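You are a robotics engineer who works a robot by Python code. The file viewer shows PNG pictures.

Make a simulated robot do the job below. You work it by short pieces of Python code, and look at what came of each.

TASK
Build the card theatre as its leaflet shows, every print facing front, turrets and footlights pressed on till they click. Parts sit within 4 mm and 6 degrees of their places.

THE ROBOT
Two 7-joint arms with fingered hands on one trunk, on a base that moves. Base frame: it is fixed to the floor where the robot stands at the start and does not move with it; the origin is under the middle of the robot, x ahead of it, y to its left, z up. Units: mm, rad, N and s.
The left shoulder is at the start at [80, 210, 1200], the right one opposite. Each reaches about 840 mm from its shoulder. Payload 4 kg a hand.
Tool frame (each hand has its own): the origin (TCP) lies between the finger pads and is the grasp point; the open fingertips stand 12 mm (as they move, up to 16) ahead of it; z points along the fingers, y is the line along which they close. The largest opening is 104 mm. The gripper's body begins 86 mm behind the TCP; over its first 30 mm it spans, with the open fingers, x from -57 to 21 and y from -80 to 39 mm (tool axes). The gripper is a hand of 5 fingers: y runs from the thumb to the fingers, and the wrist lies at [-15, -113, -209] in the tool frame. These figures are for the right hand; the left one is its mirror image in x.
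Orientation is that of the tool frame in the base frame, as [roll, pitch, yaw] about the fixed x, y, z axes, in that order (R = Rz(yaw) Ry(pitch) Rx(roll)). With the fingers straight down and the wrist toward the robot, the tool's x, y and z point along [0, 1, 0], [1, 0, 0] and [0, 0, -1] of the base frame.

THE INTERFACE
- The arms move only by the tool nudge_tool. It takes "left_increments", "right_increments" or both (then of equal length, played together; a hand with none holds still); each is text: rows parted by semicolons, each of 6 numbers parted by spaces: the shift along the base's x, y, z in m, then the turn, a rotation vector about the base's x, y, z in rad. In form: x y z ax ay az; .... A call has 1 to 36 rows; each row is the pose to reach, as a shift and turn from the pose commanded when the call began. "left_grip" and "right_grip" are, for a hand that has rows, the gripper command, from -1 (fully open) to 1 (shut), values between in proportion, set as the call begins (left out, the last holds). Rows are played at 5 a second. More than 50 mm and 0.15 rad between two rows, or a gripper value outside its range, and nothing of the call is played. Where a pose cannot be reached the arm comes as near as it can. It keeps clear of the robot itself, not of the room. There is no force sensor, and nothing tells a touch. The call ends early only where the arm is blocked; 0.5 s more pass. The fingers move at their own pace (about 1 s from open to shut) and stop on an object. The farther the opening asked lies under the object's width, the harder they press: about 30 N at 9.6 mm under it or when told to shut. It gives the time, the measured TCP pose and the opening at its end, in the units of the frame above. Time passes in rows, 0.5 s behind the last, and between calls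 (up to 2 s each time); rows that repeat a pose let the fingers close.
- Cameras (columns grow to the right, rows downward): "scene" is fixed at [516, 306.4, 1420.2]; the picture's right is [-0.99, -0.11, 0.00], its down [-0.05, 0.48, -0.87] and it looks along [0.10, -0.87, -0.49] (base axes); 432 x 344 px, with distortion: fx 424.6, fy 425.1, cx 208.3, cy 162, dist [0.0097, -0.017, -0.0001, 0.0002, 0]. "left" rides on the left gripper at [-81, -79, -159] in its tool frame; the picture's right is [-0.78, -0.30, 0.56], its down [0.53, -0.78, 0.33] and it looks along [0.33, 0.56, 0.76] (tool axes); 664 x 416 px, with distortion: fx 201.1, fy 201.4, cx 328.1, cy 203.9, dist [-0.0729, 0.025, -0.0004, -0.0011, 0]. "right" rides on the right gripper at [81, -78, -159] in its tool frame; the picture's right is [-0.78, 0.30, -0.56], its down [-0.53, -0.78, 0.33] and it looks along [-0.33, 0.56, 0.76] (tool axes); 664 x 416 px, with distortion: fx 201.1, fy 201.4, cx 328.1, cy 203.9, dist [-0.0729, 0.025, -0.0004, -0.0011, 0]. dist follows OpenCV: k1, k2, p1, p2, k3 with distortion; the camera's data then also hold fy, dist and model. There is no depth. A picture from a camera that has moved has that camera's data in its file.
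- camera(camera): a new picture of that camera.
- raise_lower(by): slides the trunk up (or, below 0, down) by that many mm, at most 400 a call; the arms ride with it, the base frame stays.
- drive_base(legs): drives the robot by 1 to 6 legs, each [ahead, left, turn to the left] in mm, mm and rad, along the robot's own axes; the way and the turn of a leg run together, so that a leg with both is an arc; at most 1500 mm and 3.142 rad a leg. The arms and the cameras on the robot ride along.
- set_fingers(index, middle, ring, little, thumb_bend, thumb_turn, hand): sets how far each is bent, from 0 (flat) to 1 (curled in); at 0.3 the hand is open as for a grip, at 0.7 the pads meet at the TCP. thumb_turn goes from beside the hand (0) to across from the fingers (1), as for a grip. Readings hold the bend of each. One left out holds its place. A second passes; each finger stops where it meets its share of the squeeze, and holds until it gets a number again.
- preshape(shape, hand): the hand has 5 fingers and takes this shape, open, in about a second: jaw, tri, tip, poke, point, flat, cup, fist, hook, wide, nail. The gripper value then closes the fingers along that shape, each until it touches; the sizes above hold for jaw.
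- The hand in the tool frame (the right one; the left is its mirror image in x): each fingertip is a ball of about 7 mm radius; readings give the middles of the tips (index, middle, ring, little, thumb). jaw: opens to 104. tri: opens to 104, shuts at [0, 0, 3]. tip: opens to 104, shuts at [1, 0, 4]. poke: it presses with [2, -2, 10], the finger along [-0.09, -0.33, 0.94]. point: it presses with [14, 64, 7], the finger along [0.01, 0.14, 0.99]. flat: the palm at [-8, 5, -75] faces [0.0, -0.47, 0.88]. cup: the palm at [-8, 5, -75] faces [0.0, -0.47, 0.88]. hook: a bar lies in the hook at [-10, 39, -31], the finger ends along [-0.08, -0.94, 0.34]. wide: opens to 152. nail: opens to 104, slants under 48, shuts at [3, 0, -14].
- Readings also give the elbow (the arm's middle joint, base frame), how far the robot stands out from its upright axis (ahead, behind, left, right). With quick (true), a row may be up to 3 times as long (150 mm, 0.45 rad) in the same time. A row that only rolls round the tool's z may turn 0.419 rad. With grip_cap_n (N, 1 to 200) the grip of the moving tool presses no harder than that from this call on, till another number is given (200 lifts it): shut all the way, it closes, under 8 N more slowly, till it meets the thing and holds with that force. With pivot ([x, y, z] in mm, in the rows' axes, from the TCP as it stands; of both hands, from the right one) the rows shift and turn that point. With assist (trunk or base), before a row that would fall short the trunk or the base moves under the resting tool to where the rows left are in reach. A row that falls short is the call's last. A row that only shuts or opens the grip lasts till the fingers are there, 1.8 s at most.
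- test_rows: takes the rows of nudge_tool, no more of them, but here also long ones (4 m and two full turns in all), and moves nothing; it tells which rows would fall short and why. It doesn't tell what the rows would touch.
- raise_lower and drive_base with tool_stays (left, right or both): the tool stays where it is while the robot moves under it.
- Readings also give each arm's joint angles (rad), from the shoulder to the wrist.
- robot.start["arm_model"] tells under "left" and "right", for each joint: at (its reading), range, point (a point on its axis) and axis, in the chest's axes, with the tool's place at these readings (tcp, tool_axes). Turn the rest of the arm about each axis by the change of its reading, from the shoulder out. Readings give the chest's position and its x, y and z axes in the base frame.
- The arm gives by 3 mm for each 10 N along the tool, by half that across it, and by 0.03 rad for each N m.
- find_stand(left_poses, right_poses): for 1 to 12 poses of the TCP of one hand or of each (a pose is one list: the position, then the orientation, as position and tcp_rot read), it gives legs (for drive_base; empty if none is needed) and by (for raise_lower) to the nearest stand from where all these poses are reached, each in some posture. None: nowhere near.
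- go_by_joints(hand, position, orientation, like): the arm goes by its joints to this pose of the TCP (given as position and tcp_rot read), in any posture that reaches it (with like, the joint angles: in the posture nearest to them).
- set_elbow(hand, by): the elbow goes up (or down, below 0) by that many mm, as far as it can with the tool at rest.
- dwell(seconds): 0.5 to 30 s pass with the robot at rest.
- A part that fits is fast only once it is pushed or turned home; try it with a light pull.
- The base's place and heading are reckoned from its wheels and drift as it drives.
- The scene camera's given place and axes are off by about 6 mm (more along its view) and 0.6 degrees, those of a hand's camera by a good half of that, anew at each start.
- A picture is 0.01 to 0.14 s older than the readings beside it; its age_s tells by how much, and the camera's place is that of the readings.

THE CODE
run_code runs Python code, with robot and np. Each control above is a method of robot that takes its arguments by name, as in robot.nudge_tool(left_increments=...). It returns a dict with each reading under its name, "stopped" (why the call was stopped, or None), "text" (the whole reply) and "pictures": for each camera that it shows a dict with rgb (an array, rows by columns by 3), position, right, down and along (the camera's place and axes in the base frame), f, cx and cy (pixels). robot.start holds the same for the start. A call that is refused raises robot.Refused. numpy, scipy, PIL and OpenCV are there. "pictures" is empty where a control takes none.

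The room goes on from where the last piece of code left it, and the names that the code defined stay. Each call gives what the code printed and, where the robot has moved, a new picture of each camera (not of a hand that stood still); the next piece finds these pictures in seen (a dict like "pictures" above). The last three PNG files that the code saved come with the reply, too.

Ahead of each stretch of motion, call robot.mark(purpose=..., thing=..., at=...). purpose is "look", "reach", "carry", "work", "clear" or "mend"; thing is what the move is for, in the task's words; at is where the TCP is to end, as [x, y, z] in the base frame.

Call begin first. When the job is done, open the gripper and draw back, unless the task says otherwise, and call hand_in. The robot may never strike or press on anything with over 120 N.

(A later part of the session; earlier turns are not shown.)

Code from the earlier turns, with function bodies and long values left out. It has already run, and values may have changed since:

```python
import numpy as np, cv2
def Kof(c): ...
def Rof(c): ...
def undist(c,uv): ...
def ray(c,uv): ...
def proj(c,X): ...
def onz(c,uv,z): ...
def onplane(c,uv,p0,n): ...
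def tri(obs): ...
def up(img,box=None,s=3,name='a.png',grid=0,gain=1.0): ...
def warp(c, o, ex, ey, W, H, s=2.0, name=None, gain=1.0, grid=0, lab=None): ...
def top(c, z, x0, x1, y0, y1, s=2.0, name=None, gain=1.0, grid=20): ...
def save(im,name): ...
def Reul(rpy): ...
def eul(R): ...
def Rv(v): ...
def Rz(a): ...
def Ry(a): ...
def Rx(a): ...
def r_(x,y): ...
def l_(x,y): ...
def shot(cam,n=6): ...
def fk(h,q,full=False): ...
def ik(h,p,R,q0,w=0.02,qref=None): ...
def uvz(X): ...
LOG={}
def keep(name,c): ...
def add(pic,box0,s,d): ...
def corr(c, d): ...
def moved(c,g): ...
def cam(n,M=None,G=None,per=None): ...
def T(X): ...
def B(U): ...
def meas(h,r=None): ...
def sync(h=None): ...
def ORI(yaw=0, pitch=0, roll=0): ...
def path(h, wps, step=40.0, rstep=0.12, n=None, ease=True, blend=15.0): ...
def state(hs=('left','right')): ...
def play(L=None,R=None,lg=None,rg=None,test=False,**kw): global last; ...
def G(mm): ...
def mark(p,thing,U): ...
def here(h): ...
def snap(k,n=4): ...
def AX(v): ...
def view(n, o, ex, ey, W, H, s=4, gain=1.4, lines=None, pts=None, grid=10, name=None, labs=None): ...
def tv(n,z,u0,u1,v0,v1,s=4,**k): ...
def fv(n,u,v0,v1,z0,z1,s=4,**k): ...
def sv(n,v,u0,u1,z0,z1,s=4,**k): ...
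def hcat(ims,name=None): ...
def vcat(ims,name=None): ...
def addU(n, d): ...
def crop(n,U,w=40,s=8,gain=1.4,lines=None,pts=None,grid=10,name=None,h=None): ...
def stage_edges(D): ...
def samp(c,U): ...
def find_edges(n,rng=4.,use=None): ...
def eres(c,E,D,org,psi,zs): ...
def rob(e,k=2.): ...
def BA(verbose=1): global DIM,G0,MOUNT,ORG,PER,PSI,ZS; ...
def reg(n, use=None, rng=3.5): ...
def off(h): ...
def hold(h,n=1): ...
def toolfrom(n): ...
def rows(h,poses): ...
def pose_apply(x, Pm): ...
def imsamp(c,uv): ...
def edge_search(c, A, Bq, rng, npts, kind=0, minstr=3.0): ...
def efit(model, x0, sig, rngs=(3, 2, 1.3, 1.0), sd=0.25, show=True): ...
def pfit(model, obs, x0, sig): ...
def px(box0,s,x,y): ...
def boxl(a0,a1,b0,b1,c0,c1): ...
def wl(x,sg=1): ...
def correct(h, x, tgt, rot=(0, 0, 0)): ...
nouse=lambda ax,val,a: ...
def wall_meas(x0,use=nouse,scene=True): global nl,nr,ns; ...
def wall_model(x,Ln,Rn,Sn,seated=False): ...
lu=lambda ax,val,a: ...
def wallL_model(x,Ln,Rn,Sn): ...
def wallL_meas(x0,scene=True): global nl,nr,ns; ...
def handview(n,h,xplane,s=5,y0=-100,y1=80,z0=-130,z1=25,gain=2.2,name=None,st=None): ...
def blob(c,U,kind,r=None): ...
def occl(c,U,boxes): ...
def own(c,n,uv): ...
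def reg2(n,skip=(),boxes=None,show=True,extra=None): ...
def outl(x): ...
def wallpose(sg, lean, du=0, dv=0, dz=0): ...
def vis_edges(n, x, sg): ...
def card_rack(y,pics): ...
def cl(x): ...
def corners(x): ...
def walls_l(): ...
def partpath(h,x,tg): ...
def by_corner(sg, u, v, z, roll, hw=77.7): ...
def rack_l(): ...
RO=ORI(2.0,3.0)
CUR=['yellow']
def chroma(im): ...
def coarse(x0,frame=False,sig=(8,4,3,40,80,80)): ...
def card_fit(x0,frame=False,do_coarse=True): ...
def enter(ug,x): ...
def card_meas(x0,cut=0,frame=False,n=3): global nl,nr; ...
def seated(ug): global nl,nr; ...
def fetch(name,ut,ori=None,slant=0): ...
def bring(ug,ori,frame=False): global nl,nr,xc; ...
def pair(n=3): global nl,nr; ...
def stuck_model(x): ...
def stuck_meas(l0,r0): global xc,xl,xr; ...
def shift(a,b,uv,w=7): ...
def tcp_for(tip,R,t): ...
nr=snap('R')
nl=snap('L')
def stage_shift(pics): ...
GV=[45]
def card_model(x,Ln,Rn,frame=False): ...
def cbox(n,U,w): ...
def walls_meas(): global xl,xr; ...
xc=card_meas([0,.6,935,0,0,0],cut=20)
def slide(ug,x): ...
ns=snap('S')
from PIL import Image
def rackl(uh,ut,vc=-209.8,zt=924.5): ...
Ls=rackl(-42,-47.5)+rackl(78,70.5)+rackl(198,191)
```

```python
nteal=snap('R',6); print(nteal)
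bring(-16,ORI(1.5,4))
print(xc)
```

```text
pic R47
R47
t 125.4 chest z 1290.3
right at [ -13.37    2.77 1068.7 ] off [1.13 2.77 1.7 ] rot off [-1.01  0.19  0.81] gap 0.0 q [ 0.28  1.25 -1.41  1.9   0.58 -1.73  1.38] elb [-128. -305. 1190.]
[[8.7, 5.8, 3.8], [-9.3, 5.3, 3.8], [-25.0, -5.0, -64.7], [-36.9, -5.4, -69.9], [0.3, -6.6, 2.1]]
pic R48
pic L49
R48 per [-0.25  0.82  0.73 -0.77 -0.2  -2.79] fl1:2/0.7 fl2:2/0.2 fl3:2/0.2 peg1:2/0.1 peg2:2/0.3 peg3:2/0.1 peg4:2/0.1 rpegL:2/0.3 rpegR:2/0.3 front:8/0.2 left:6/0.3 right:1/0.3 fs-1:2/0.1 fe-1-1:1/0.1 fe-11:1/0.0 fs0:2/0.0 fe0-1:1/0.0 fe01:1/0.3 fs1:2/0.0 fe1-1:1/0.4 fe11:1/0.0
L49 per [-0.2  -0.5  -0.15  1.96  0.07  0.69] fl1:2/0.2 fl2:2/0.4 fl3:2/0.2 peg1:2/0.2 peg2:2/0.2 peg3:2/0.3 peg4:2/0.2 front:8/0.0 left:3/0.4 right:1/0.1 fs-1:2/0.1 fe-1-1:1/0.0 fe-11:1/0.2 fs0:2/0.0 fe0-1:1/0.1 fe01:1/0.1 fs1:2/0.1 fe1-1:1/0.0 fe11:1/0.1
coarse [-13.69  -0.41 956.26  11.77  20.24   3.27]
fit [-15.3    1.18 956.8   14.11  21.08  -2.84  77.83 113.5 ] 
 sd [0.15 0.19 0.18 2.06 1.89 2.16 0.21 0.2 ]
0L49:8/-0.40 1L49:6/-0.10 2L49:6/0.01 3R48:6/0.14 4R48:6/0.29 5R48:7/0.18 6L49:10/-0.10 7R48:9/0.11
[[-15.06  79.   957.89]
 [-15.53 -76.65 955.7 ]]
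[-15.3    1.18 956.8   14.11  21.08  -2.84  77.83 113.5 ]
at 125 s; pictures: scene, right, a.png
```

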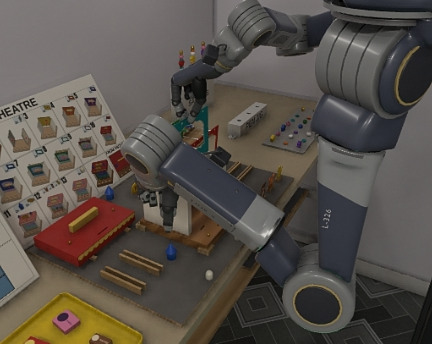

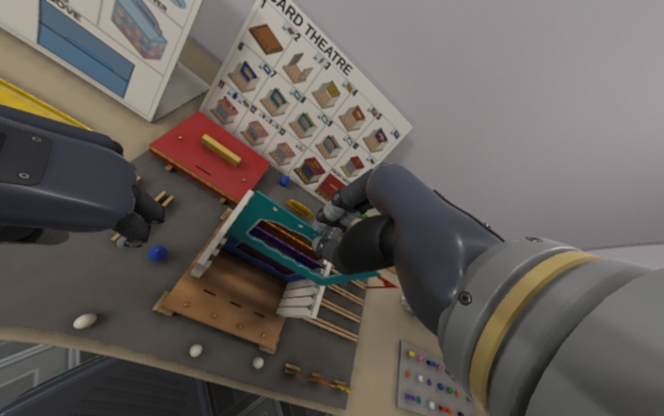

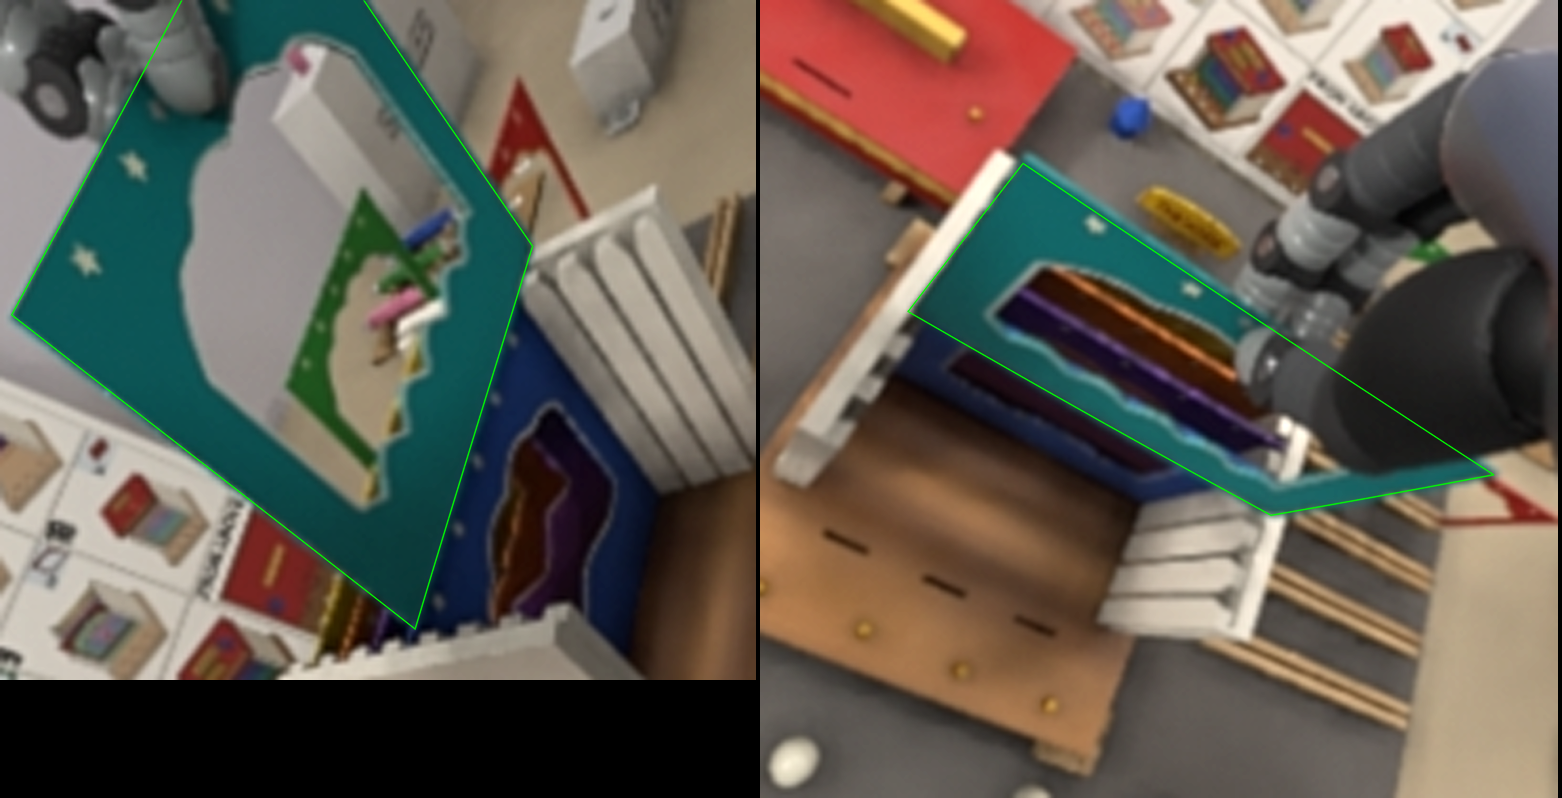

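```python
def straight(ug,x,vv=.6):
    w=partpath('right',x,[([ug,vv,955.5],(0,0,0)),([ug,vv,951],(0,0,0)),([ug,vv,946],(0,0,0)),([ug,vv,941],(0,0,0)),([ug,vv,935],(0,0,0))])
    mark('carry',CUR[0]+' card',T(w[-1][0]))
    r=play(None,w); print(r['right_fingertips'])
straight(-16,xc)
xc=card_meas([-16,.6,935,0,0,0],cut=20); walls_meas()
```

```text
t 126.9 chest z 1290.3
right at [ -17.66    3.03 1047.6 ] off [-0.09  2.03  2.41] rot off [-2.36  1.84 -2.91] gap 0.0 q [ 0.28  1.21 -1.48  1.9   0.51 -1.72  1.41] elb [-131. -304. 1181.]
[[8.7, 5.8, 3.8], [-9.3, 5.3, 3.8], [-25.4, -4.0, -65.3], [-37.6, -5.3, -70.0], [0.3, -6.6, 2.1]]
pic R49
pic L50
fit [-17.62   0.74 936.02 -17.39  -0.48   0.07  77.85 113.71] 
 sd [0.38 0.29 0.35 2.96 3.91 2.2  0.19 0.3 ]
0L50:5/-0.13 1L50:7/-0.18 2L50:6/-0.01 3R49:6/0.08 4R49:7/0.12 5R49:7/0.15
[[-17.63  78.58 934.67]
 [-17.62 -77.11 937.37]]
walls lean (inward +): left [-5.4  -0.49 -0.08  0.32] right [ 1.28  0.09 -0.04  0.49]
at 127 s; pictures: scene, right, a.png
```

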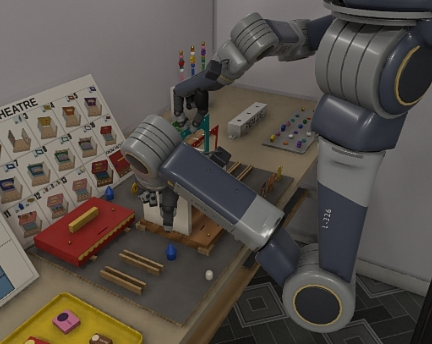

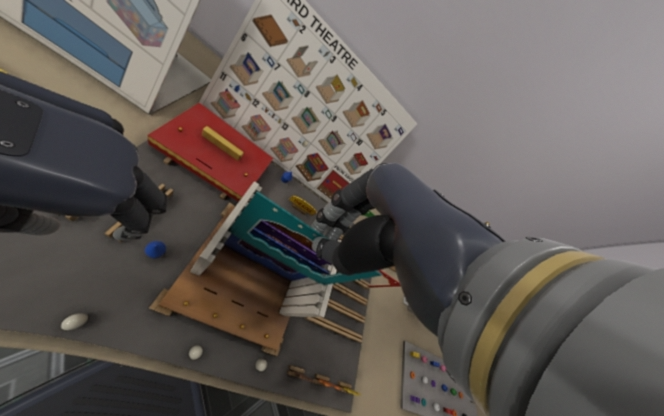

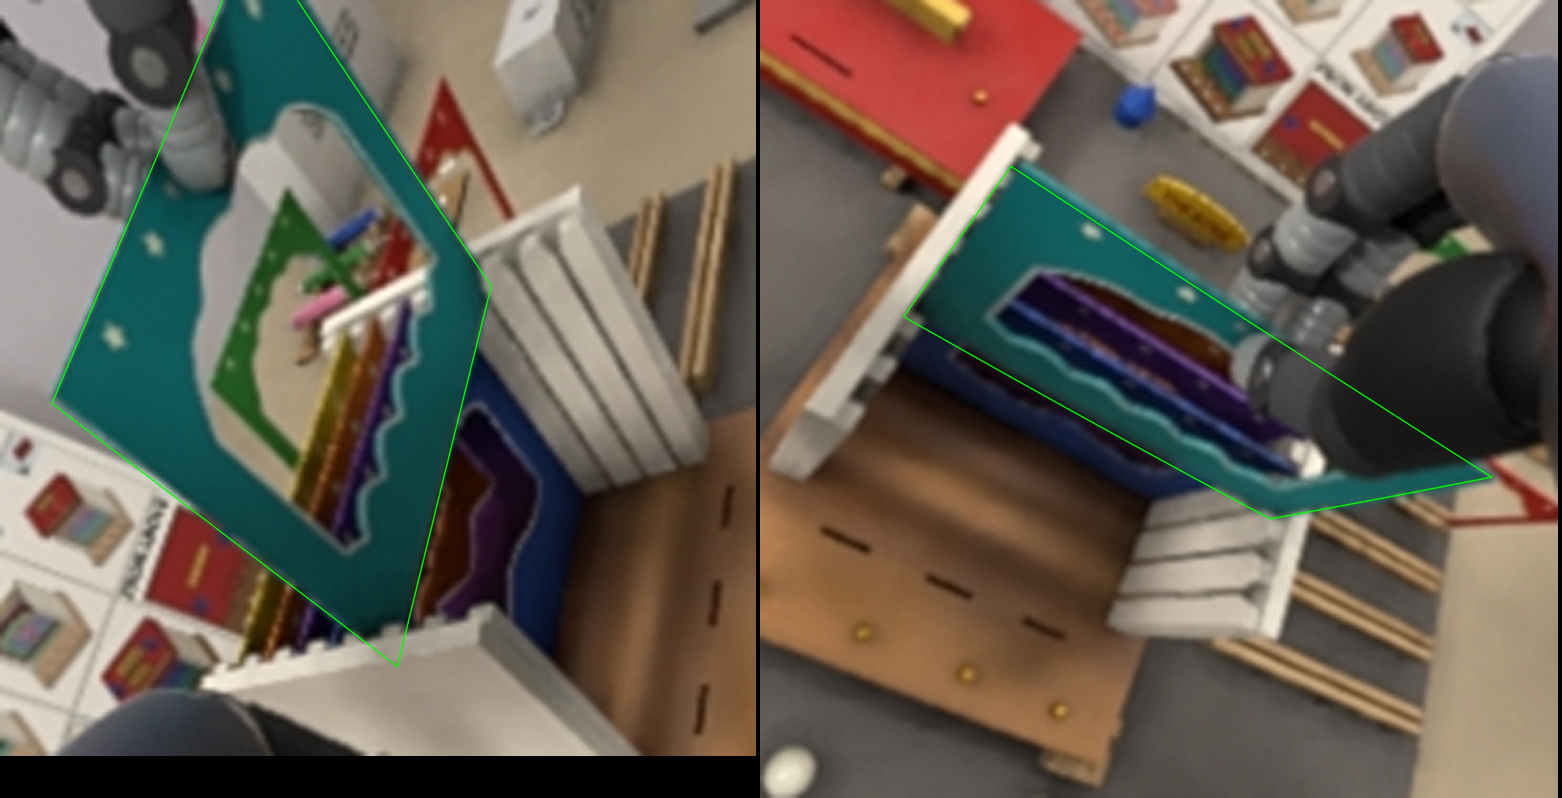

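```python
gl=[np.array([[u,-72.7,945],[u,-72.7,833]]) for u in (-48,-32,-16)]
hcat([crop(nl,[-16,-76,940],25,14,lines=gl,grid=0),crop(nr,[-16,-76,940],25,14,lines=gl,grid=0),crop(nr,[-16,76,940],25,14,grid=0)],'a.png')
```

```text
at 127 s; pictures: none, as the robot has not moved
```

View a.png

```text
The path a.png is not an absolute path, it should start with `/`. Maybe you meant /a.png?
```

```python
import os; print(os.getcwd())
hcat([crop(nl,[-16,-76,940],25,14,lines=gl,grid=0),crop(nr,[-16,-76,940],25,14,lines=gl,grid=0),crop(nr,[-16,76,940],25,14,grid=0)],'b.png')
```

```text
/workdir/runs/start0
at 127 s; pictures: none, as the robot has not moved
```

View /workdir/runs/start0/b.png

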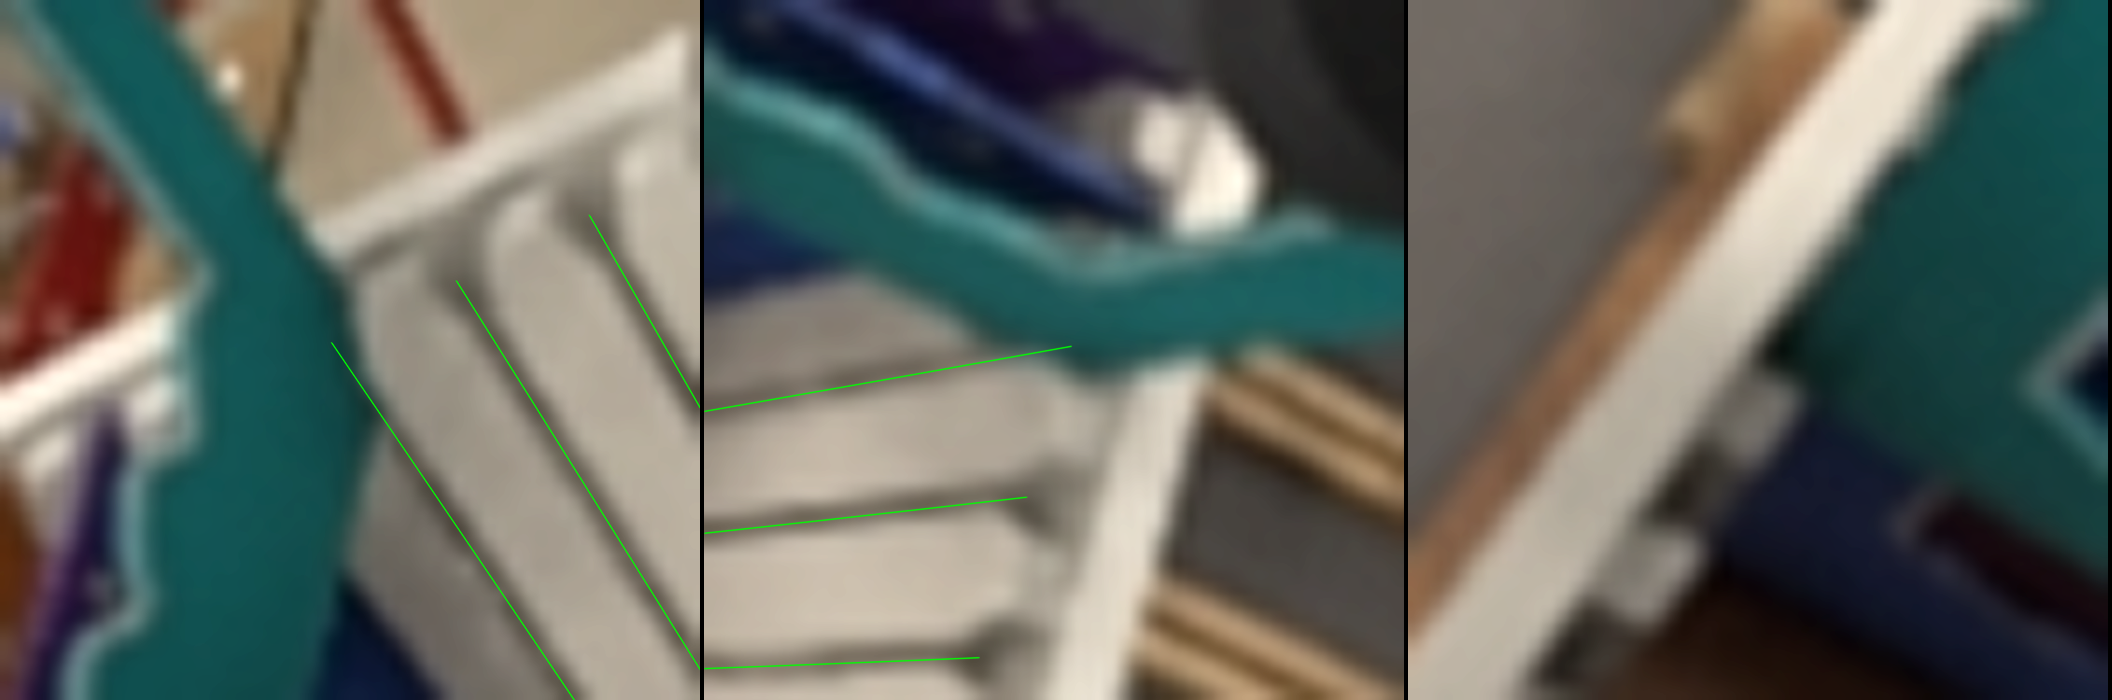

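```python
if slide(-16,xc): seated(-16)
```

```text
t 128.3 chest z 1291.7
right at [-16.21   1.27 957.5 ] off [-0.31  2.64  1.53] rot off [ 1.35 -2.03 -0.82] gap 0.0 q [ 0.35  1.04 -1.7   1.81  0.29 -1.5   1.49] elb [-156. -318. 1144.]
t 129.6 chest z 1291.7
right at [-16.34   1.32 957.7 ] off [-0.45  2.69  1.73] rot off [ 1.35 -2.03 -0.82] gap 7.6 q [ 0.35  1.04 -1.7   1.81  0.29 -1.51  1.49] elb [-156. -318. 1144.]
[[8.9, 9.8, 4.4], [-9.4, 11.1, 3.6], [-25.1, -7.0, -59.4], [-36.1, -7.7, -63.7], [-0.7, -11.4, 3.0]]
pic R50
pic L51
at 130 s; pictures: scene, right, a.png
```

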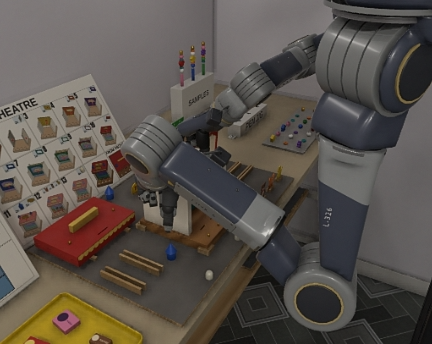

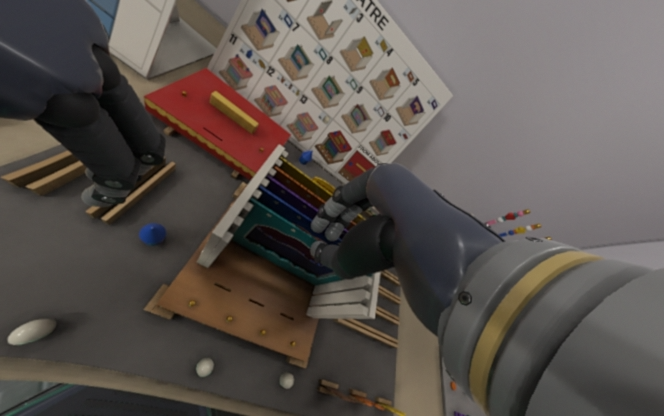

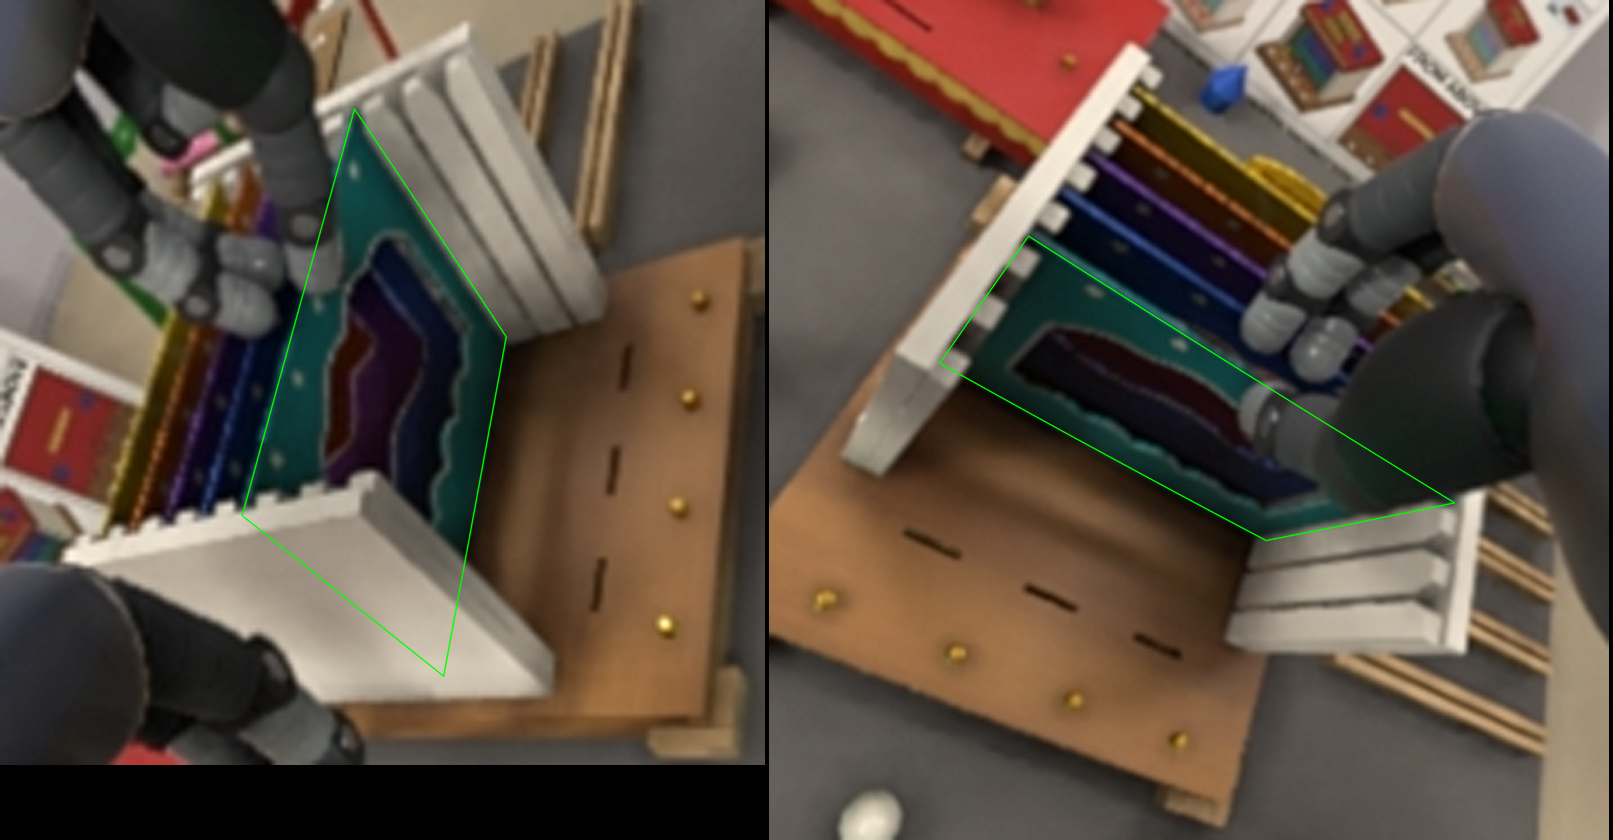

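```python
p=here('right'); o=np.array([-1.0,1.3,1.5]); ut=191; vc=-209.3
w=path('right',[(p+[0,-4,14],None),(p+[(ut-p[0])*.25,-55,985-p[2]],None),(np.array([ut-1,-195,975])-o,RO),(np.array([ut-.3,vc,945])-o,RO),(np.array([ut-.3,vc,921])-o,RO),([ut,-192,1042],None),([160,-168,1073],None)],step=38)
r=play(None,w,test=True); print(r if not isinstance(r,dict) else r['text'])
Ls=rackl(78,70.5)+rackl(198,191)
hcat([crop(nteal,[150,-209,880],60,7,lines=Ls,grid=0),crop('L50',[150,-209,880],60,7,lines=Ls,grid=0)],'a.png')
```

```text
every row is in reach
right fingertips at the last pose, as now bent (base frame): [[737.0, -746.0, 1071.0], [732.0, -763.0, 1071.0], [706.0, -770.0, 1133.0], [701.0, -780.0, 1138.0], [715.0, -746.0, 1071.0]]
every row is in reach
right fingertips at the last pose, as now bent (base frame): [[737.0, -746.0, 1071.0], [732.0, -763.0, 1071.0], [706.0, -770.0, 1133.0], [701.0, -780.0, 1138.0], [715.0, -746.0, 1071.0]]
at 130 s; pictures: scene, a.png
```

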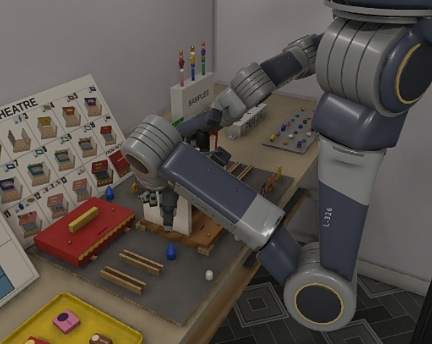

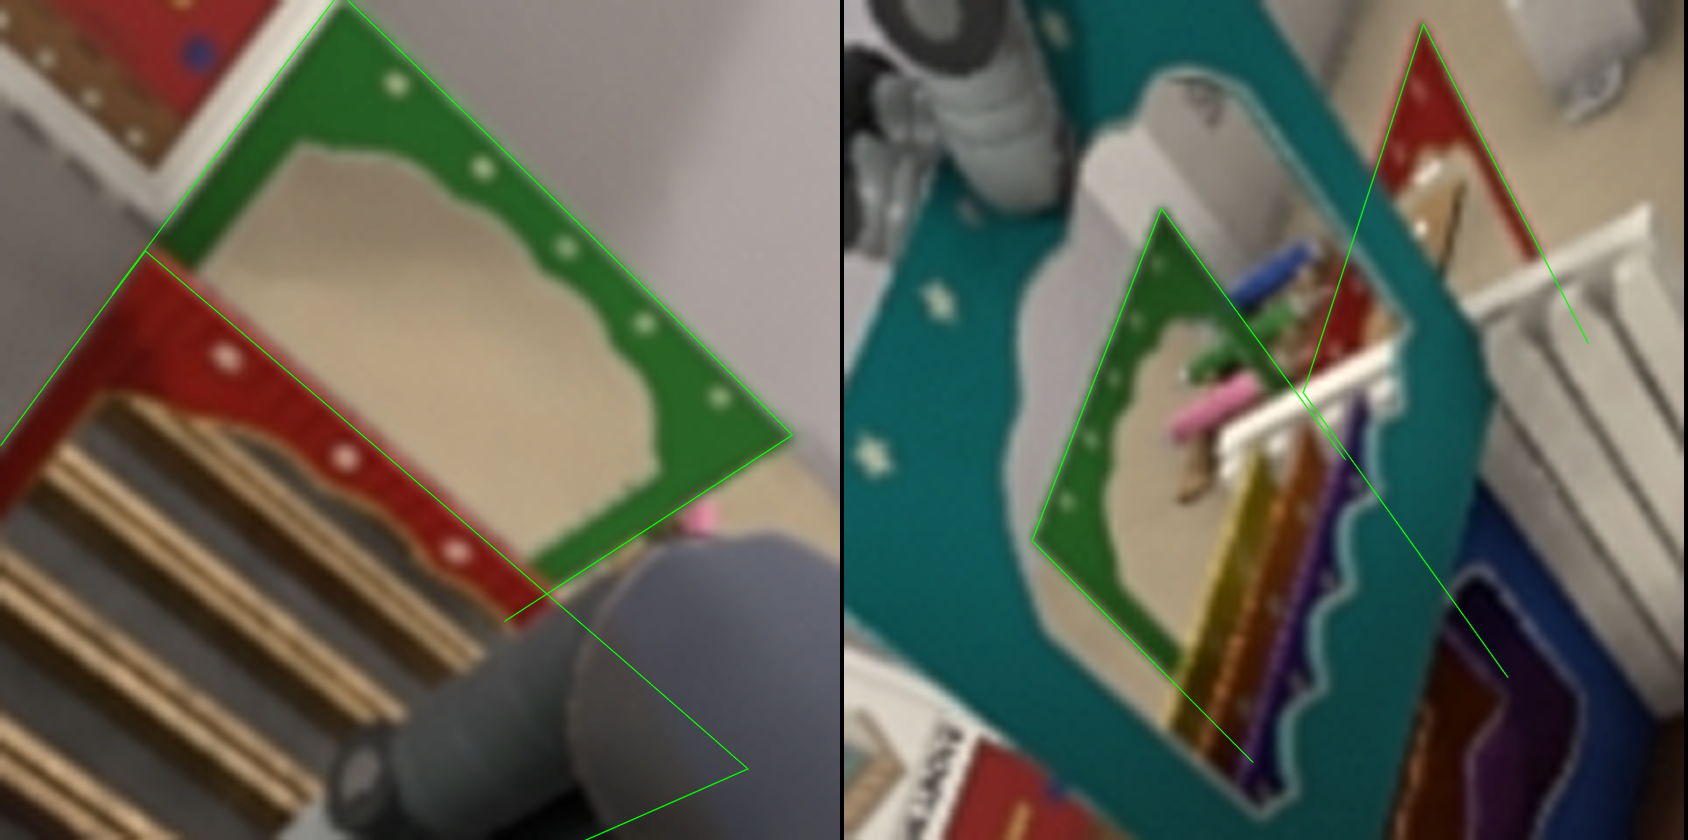

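```python
fetch('green',191)
ngreen=snap('R',6)
```

```text
t 132.9 chest z 1290.7
right at [ 190.17 -209.07  922.  ] off [-1.53  1.53  2.5 ] rot off [2.97 0.88 0.47] gap 13.7 q [ 0.64  1.17 -1.58  1.11  0.79 -0.79  0.68] elb [-188. -387. 1172.]
t 134.0 chest z 1290.6
right at [ 190.62 -209.09  921.6 ] off [-1.08  1.51  2.1 ] rot off [2.93 1.88 0.47] gap 1.0 q [ 0.64  1.17 -1.58  1.11  0.78 -0.79  0.68] elb [-188. -387. 1172.]
[[9.5, 4.5, 3.3], [-8.8, 5.2, 3.4], [-25.2, -7.2, -57.0], [-36.6, -7.9, -63.4], [-0.1, -8.2, 1.9]]
pic R51
at 134 s; pictures: scene, right
```

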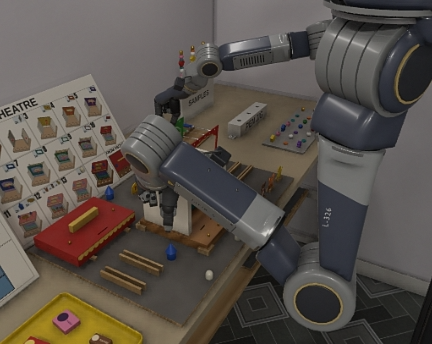

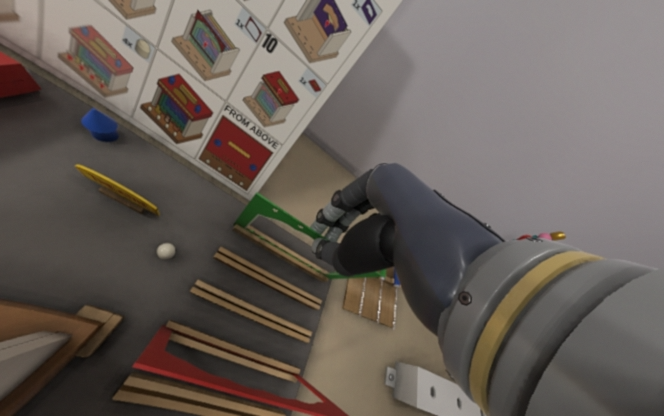

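```python
im=np.clip(LOG[ngreen]['rgb']*1.3,0,255).astype(np.uint8)
Image.fromarray(im[0:270,0:400]).resize((1800,1215),Image.LANCZOS).save('a.png')
```

```text
at 134 s; pictures: a.png
```

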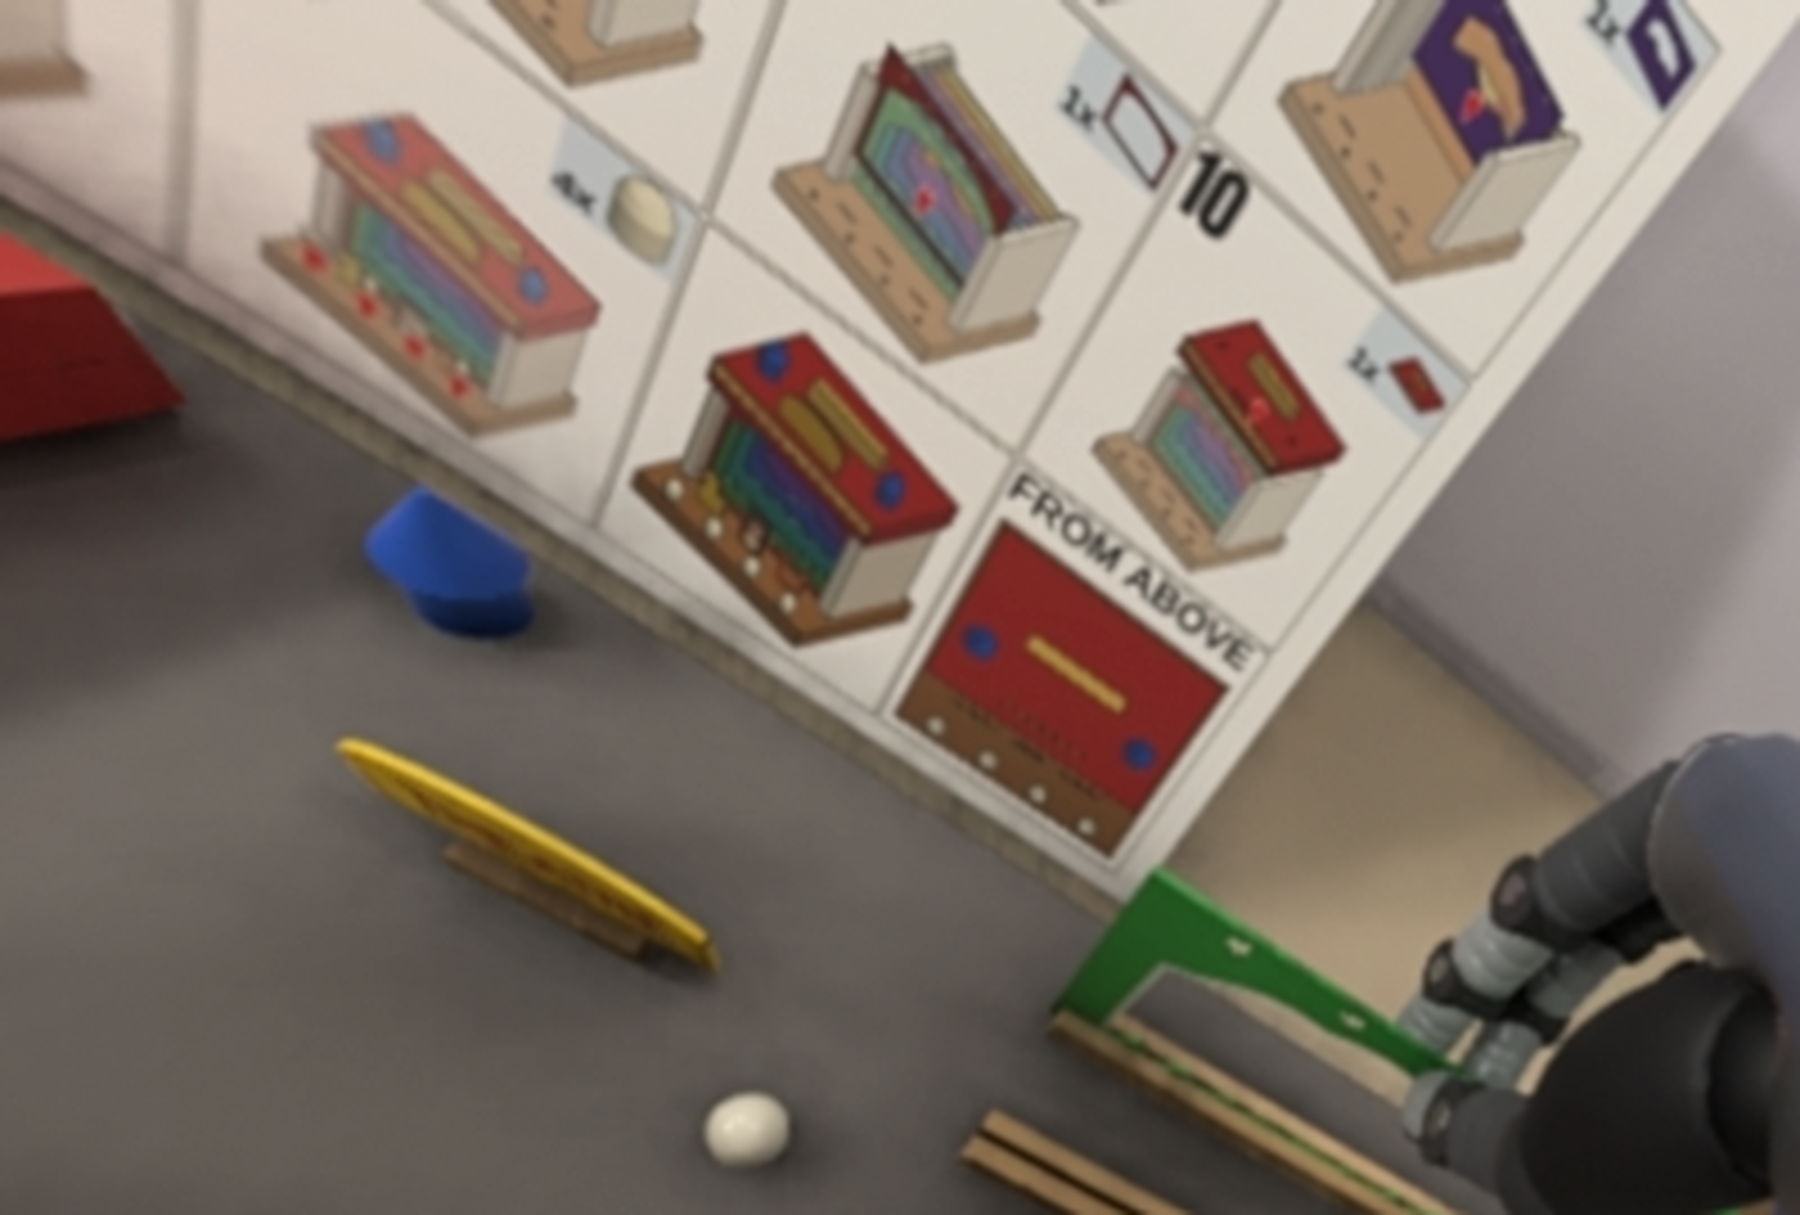

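```python
bring(-32,ORI(1.5,4))
print(xc)
```

```text
t 137.1 chest z 1290.0
right at [ -33.48    0.19 1069.4 ] off [-2.98  0.19  2.4 ] rot off [-2.19  7.17 -0.2 ] gap 0.1 q [ 0.29  1.4  -1.53  1.95  0.71 -1.68  1.55] elb [-117. -313. 1239.]
[[7.4, 4.8, 3.8], [-8.7, 6.6, 4.8], [-25.0, -4.0, -65.1], [-36.7, -6.3, -69.8], [0.4, -7.2, 2.8]]
pic R52
pic L52
R52 per [ 0.29  0.62  0.78 -0.67  1.73 -2.46] fl1:2/0.7 fl2:2/0.3 fl3:2/0.1 peg1:2/0.2 peg2:2/0.1 peg3:2/0.1 peg4:2/0.1 rpegL:2/0.2 rpegR:2/0.4 front:8/0.2 left:6/0.2 right:1/0.2 fs-1:2/0.1 fe-1-1:1/0.1 fe-11:1/0.0 fs0:2/0.1 fe0-1:1/0.1 fe01:1/0.2 fs1:2/0.1 fe1-1:1/0.1 fe11:1/0.0
L52 per [ 0.03 -0.97 -0.22  3.03  0.73  0.5 ] fl1:2/0.1 fl2:2/0.4 fl3:2/0.2 peg1:2/0.4 peg2:2/0.2 peg3:2/0.3 peg4:2/0.2 front:8/0.1 left:3/0.2 right:1/0.2 fs-1:2/0.2 fe-1-1:1/0.0 fe-11:1/0.1 fs0:2/0.1 fe0-1:1/0.0 fe01:1/0.1 fs1:2/0.1 fe1-1:1/0.0 fe11:1/0.0
coarse [-34.6   -2.21 956.51   2.71  30.08  53.84]
fit [-35.51  -1.84 956.69   6.12  38.45  49.93  78.02 113.39] 
 sd [0.14 0.21 0.19 2.27 1.99 1.98 0.23 0.21]
0L52:8/-0.06 1L52:5/-0.04 2L52:6/-0.06 3R52:6/0.30 4R52:4/0.13 5R52:7/-0.14 6L52:10/0.01 7R52:10/-0.01
[[-39.39  76.08 957.24]
 [-31.62 -79.76 956.14]]
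[-35.51  -1.84 956.69   6.12  38.45  49.93  78.02 113.39]
at 137 s; pictures: scene, right, a.png
```

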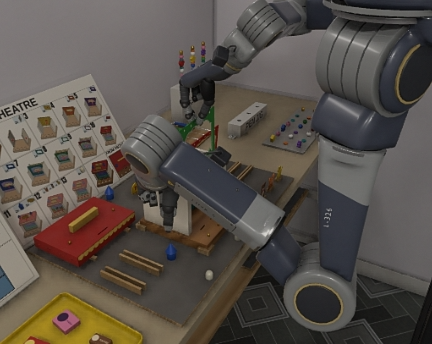

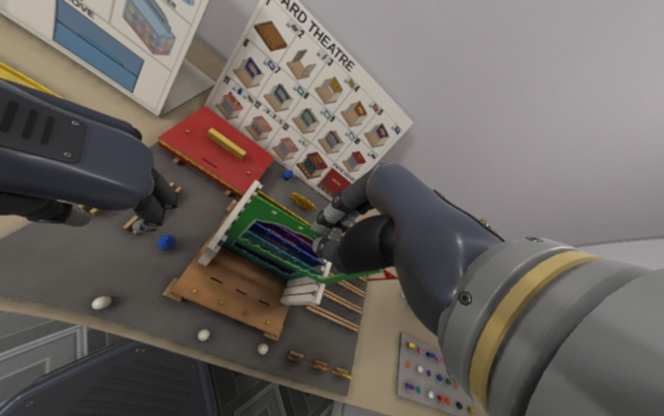

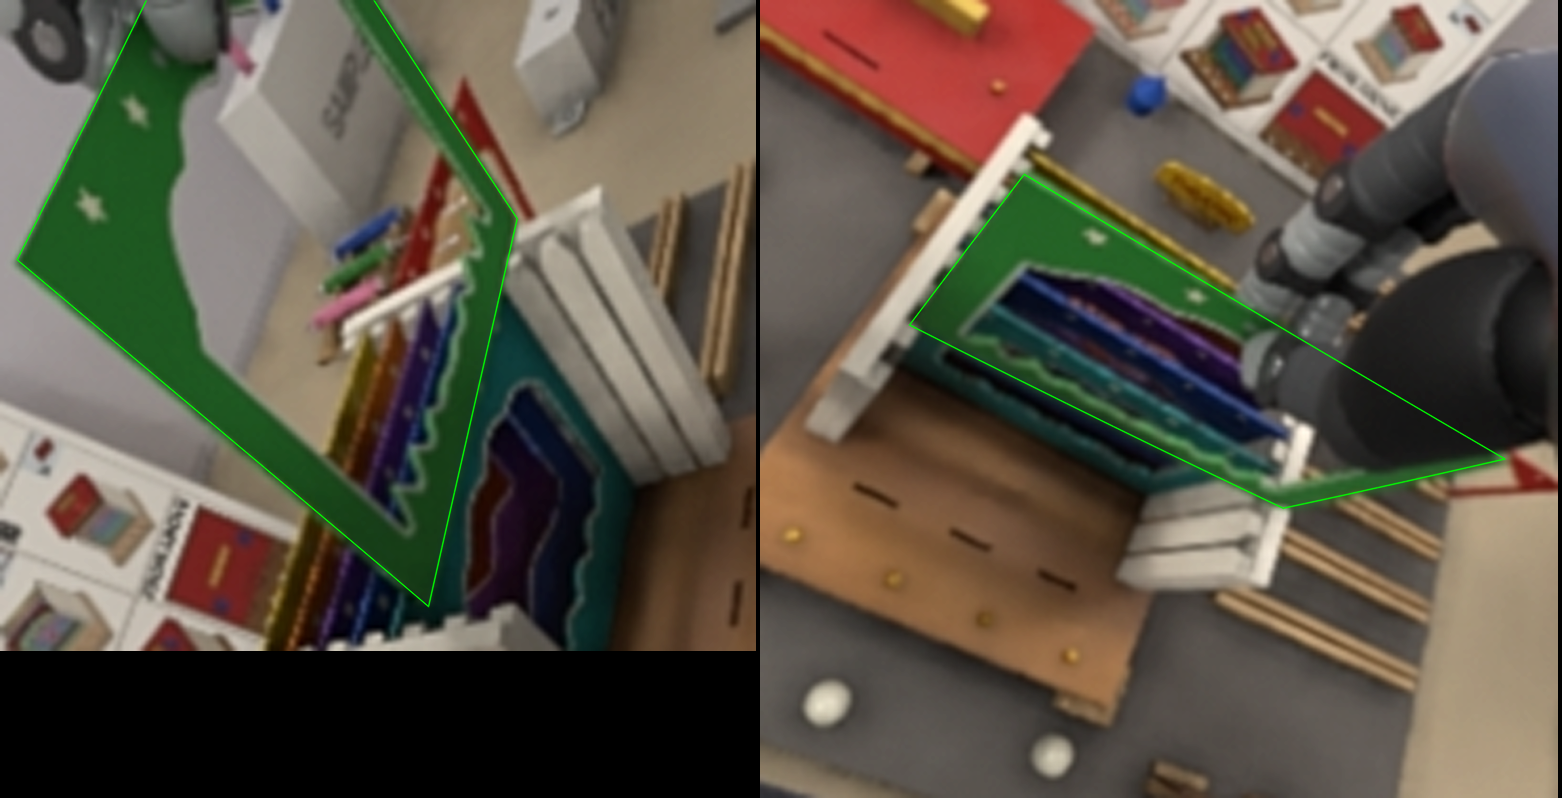

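```python
def square(ug,x,frame=False,z=953.5,vv=.6):
    w=partpath('right',x,[([ug,vv,z],(0,0,0))])
    mark('carry',CUR[0]+' card',T(w[-1][0]))
    r=play(None,w)
    return card_meas([ug,vv,z,0,0,0],cut=0,frame=frame)
xc=square(-32,xc)
```

```text
t 137.7 chest z 1290.6
right at [ -33.37    5.06 1067.2 ] off [-2.17  1.93  3.41] rot off [-1.71  4.71 -3.18] gap 0.1 q [ 0.24  1.39 -1.56  1.94  0.66 -1.74  1.63] elb [-112. -300. 1238.]
pic R53
pic L53
fit [-31.66   2.72 954.11   0.31  -2.62  -4.84  77.89 114.03] 
 sd [0.14 0.18 0.2  2.34 1.79 1.83 0.17 0.22]
0L53:7/-0.49 1L53:5/-0.21 2L53:6/0.01 3R53:6/0.07 4R53:5/0.10 5R53:7/0.18 6L53:10/-0.13 7R53:10/0.12
[[-31.29  80.61 954.13]
 [-32.04 -75.17 954.08]]
at 138 s; pictures: scene, right, a.png
```

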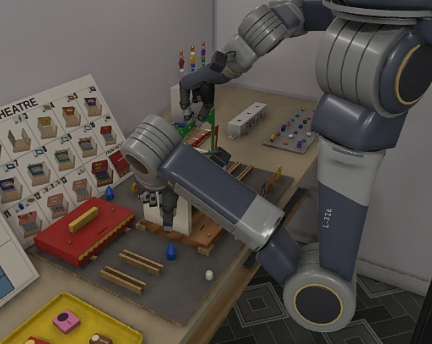

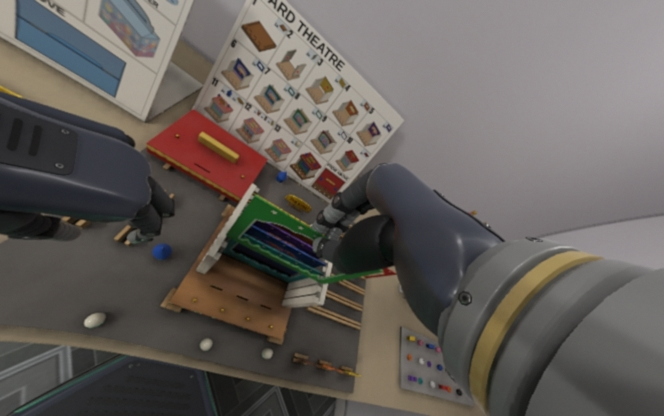

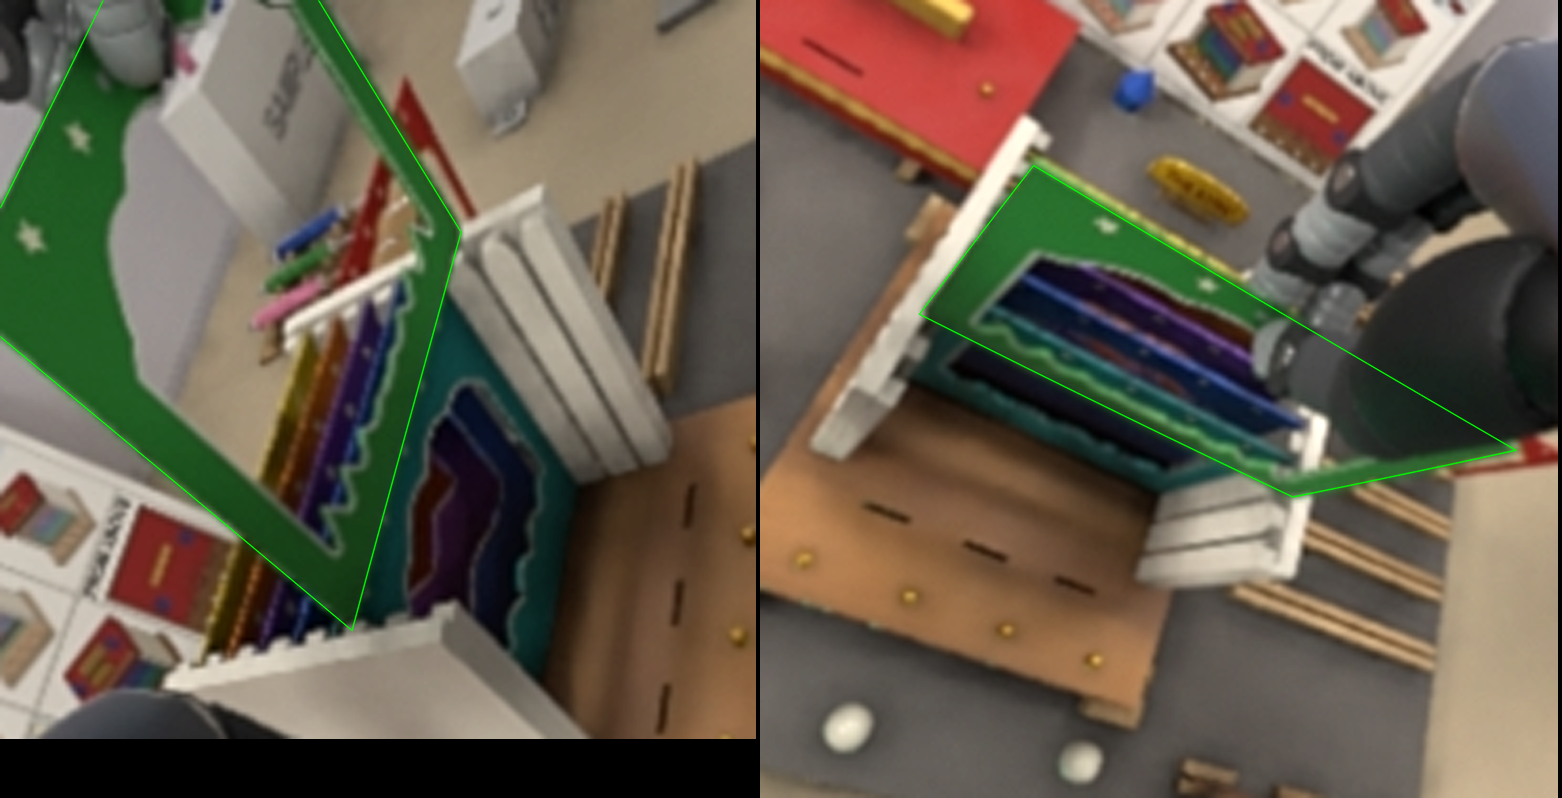

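```python
def straight2(ug,x,vv=.6):
    w=partpath('right',x,[([ug,vv,953],(0,0,0)),([ug,vv,950],(0,0,0)),([ug,vv,946],(0,0,0)),([ug,vv,941],(0,0,0)),([ug,vv,935],(0,0,0))])
    mark('carry',CUR[0]+' card',T(w[-1][0]))
    r=play(None,w); print(r['right_fingertips'])
straight2(-32.3,xc,.4)
xc=card_meas([-32,.6,935,0,0,0],cut=20); walls_meas()
```

```text
t 139.7 chest z 1287.6
right at [ -33.29    1.7  1048.  ] off [-1.73  0.86  3.31] rot off [-2.37  5.1  -0.04] gap 0.1 q [ 0.26  1.38 -1.61  1.95  0.63 -1.7   1.64] elb [-114. -303. 1229.]
[[10.3, 6.2, 4.4], [-8.2, 5.9, 3.8], [-25.0, -4.0, -65.1], [-36.7, -6.3, -69.8], [0.4, -7.2, 2.8]]
pic R54
pic L54
fit [-31.61   3.11 934.42  43.62   3.47   2.23  77.88 113.7 ] 
 sd [0.41 0.38 0.37 3.79 4.08 2.11 0.19 0.3 ]
0L54:8/-0.12 1L54:7/-0.07 2L54:6/-0.13 3R54:6/0.13 4R54:5/0.76 5R54:7/0.17
[[-31.78  80.91 937.82]
 [-31.44 -74.69 931.03]]
walls lean (inward +): left [-14.28  -0.31  -0.09   0.51] right [ 3.47 -0.19  0.09  0.53]
at 140 s; pictures: scene, right, a.png
```

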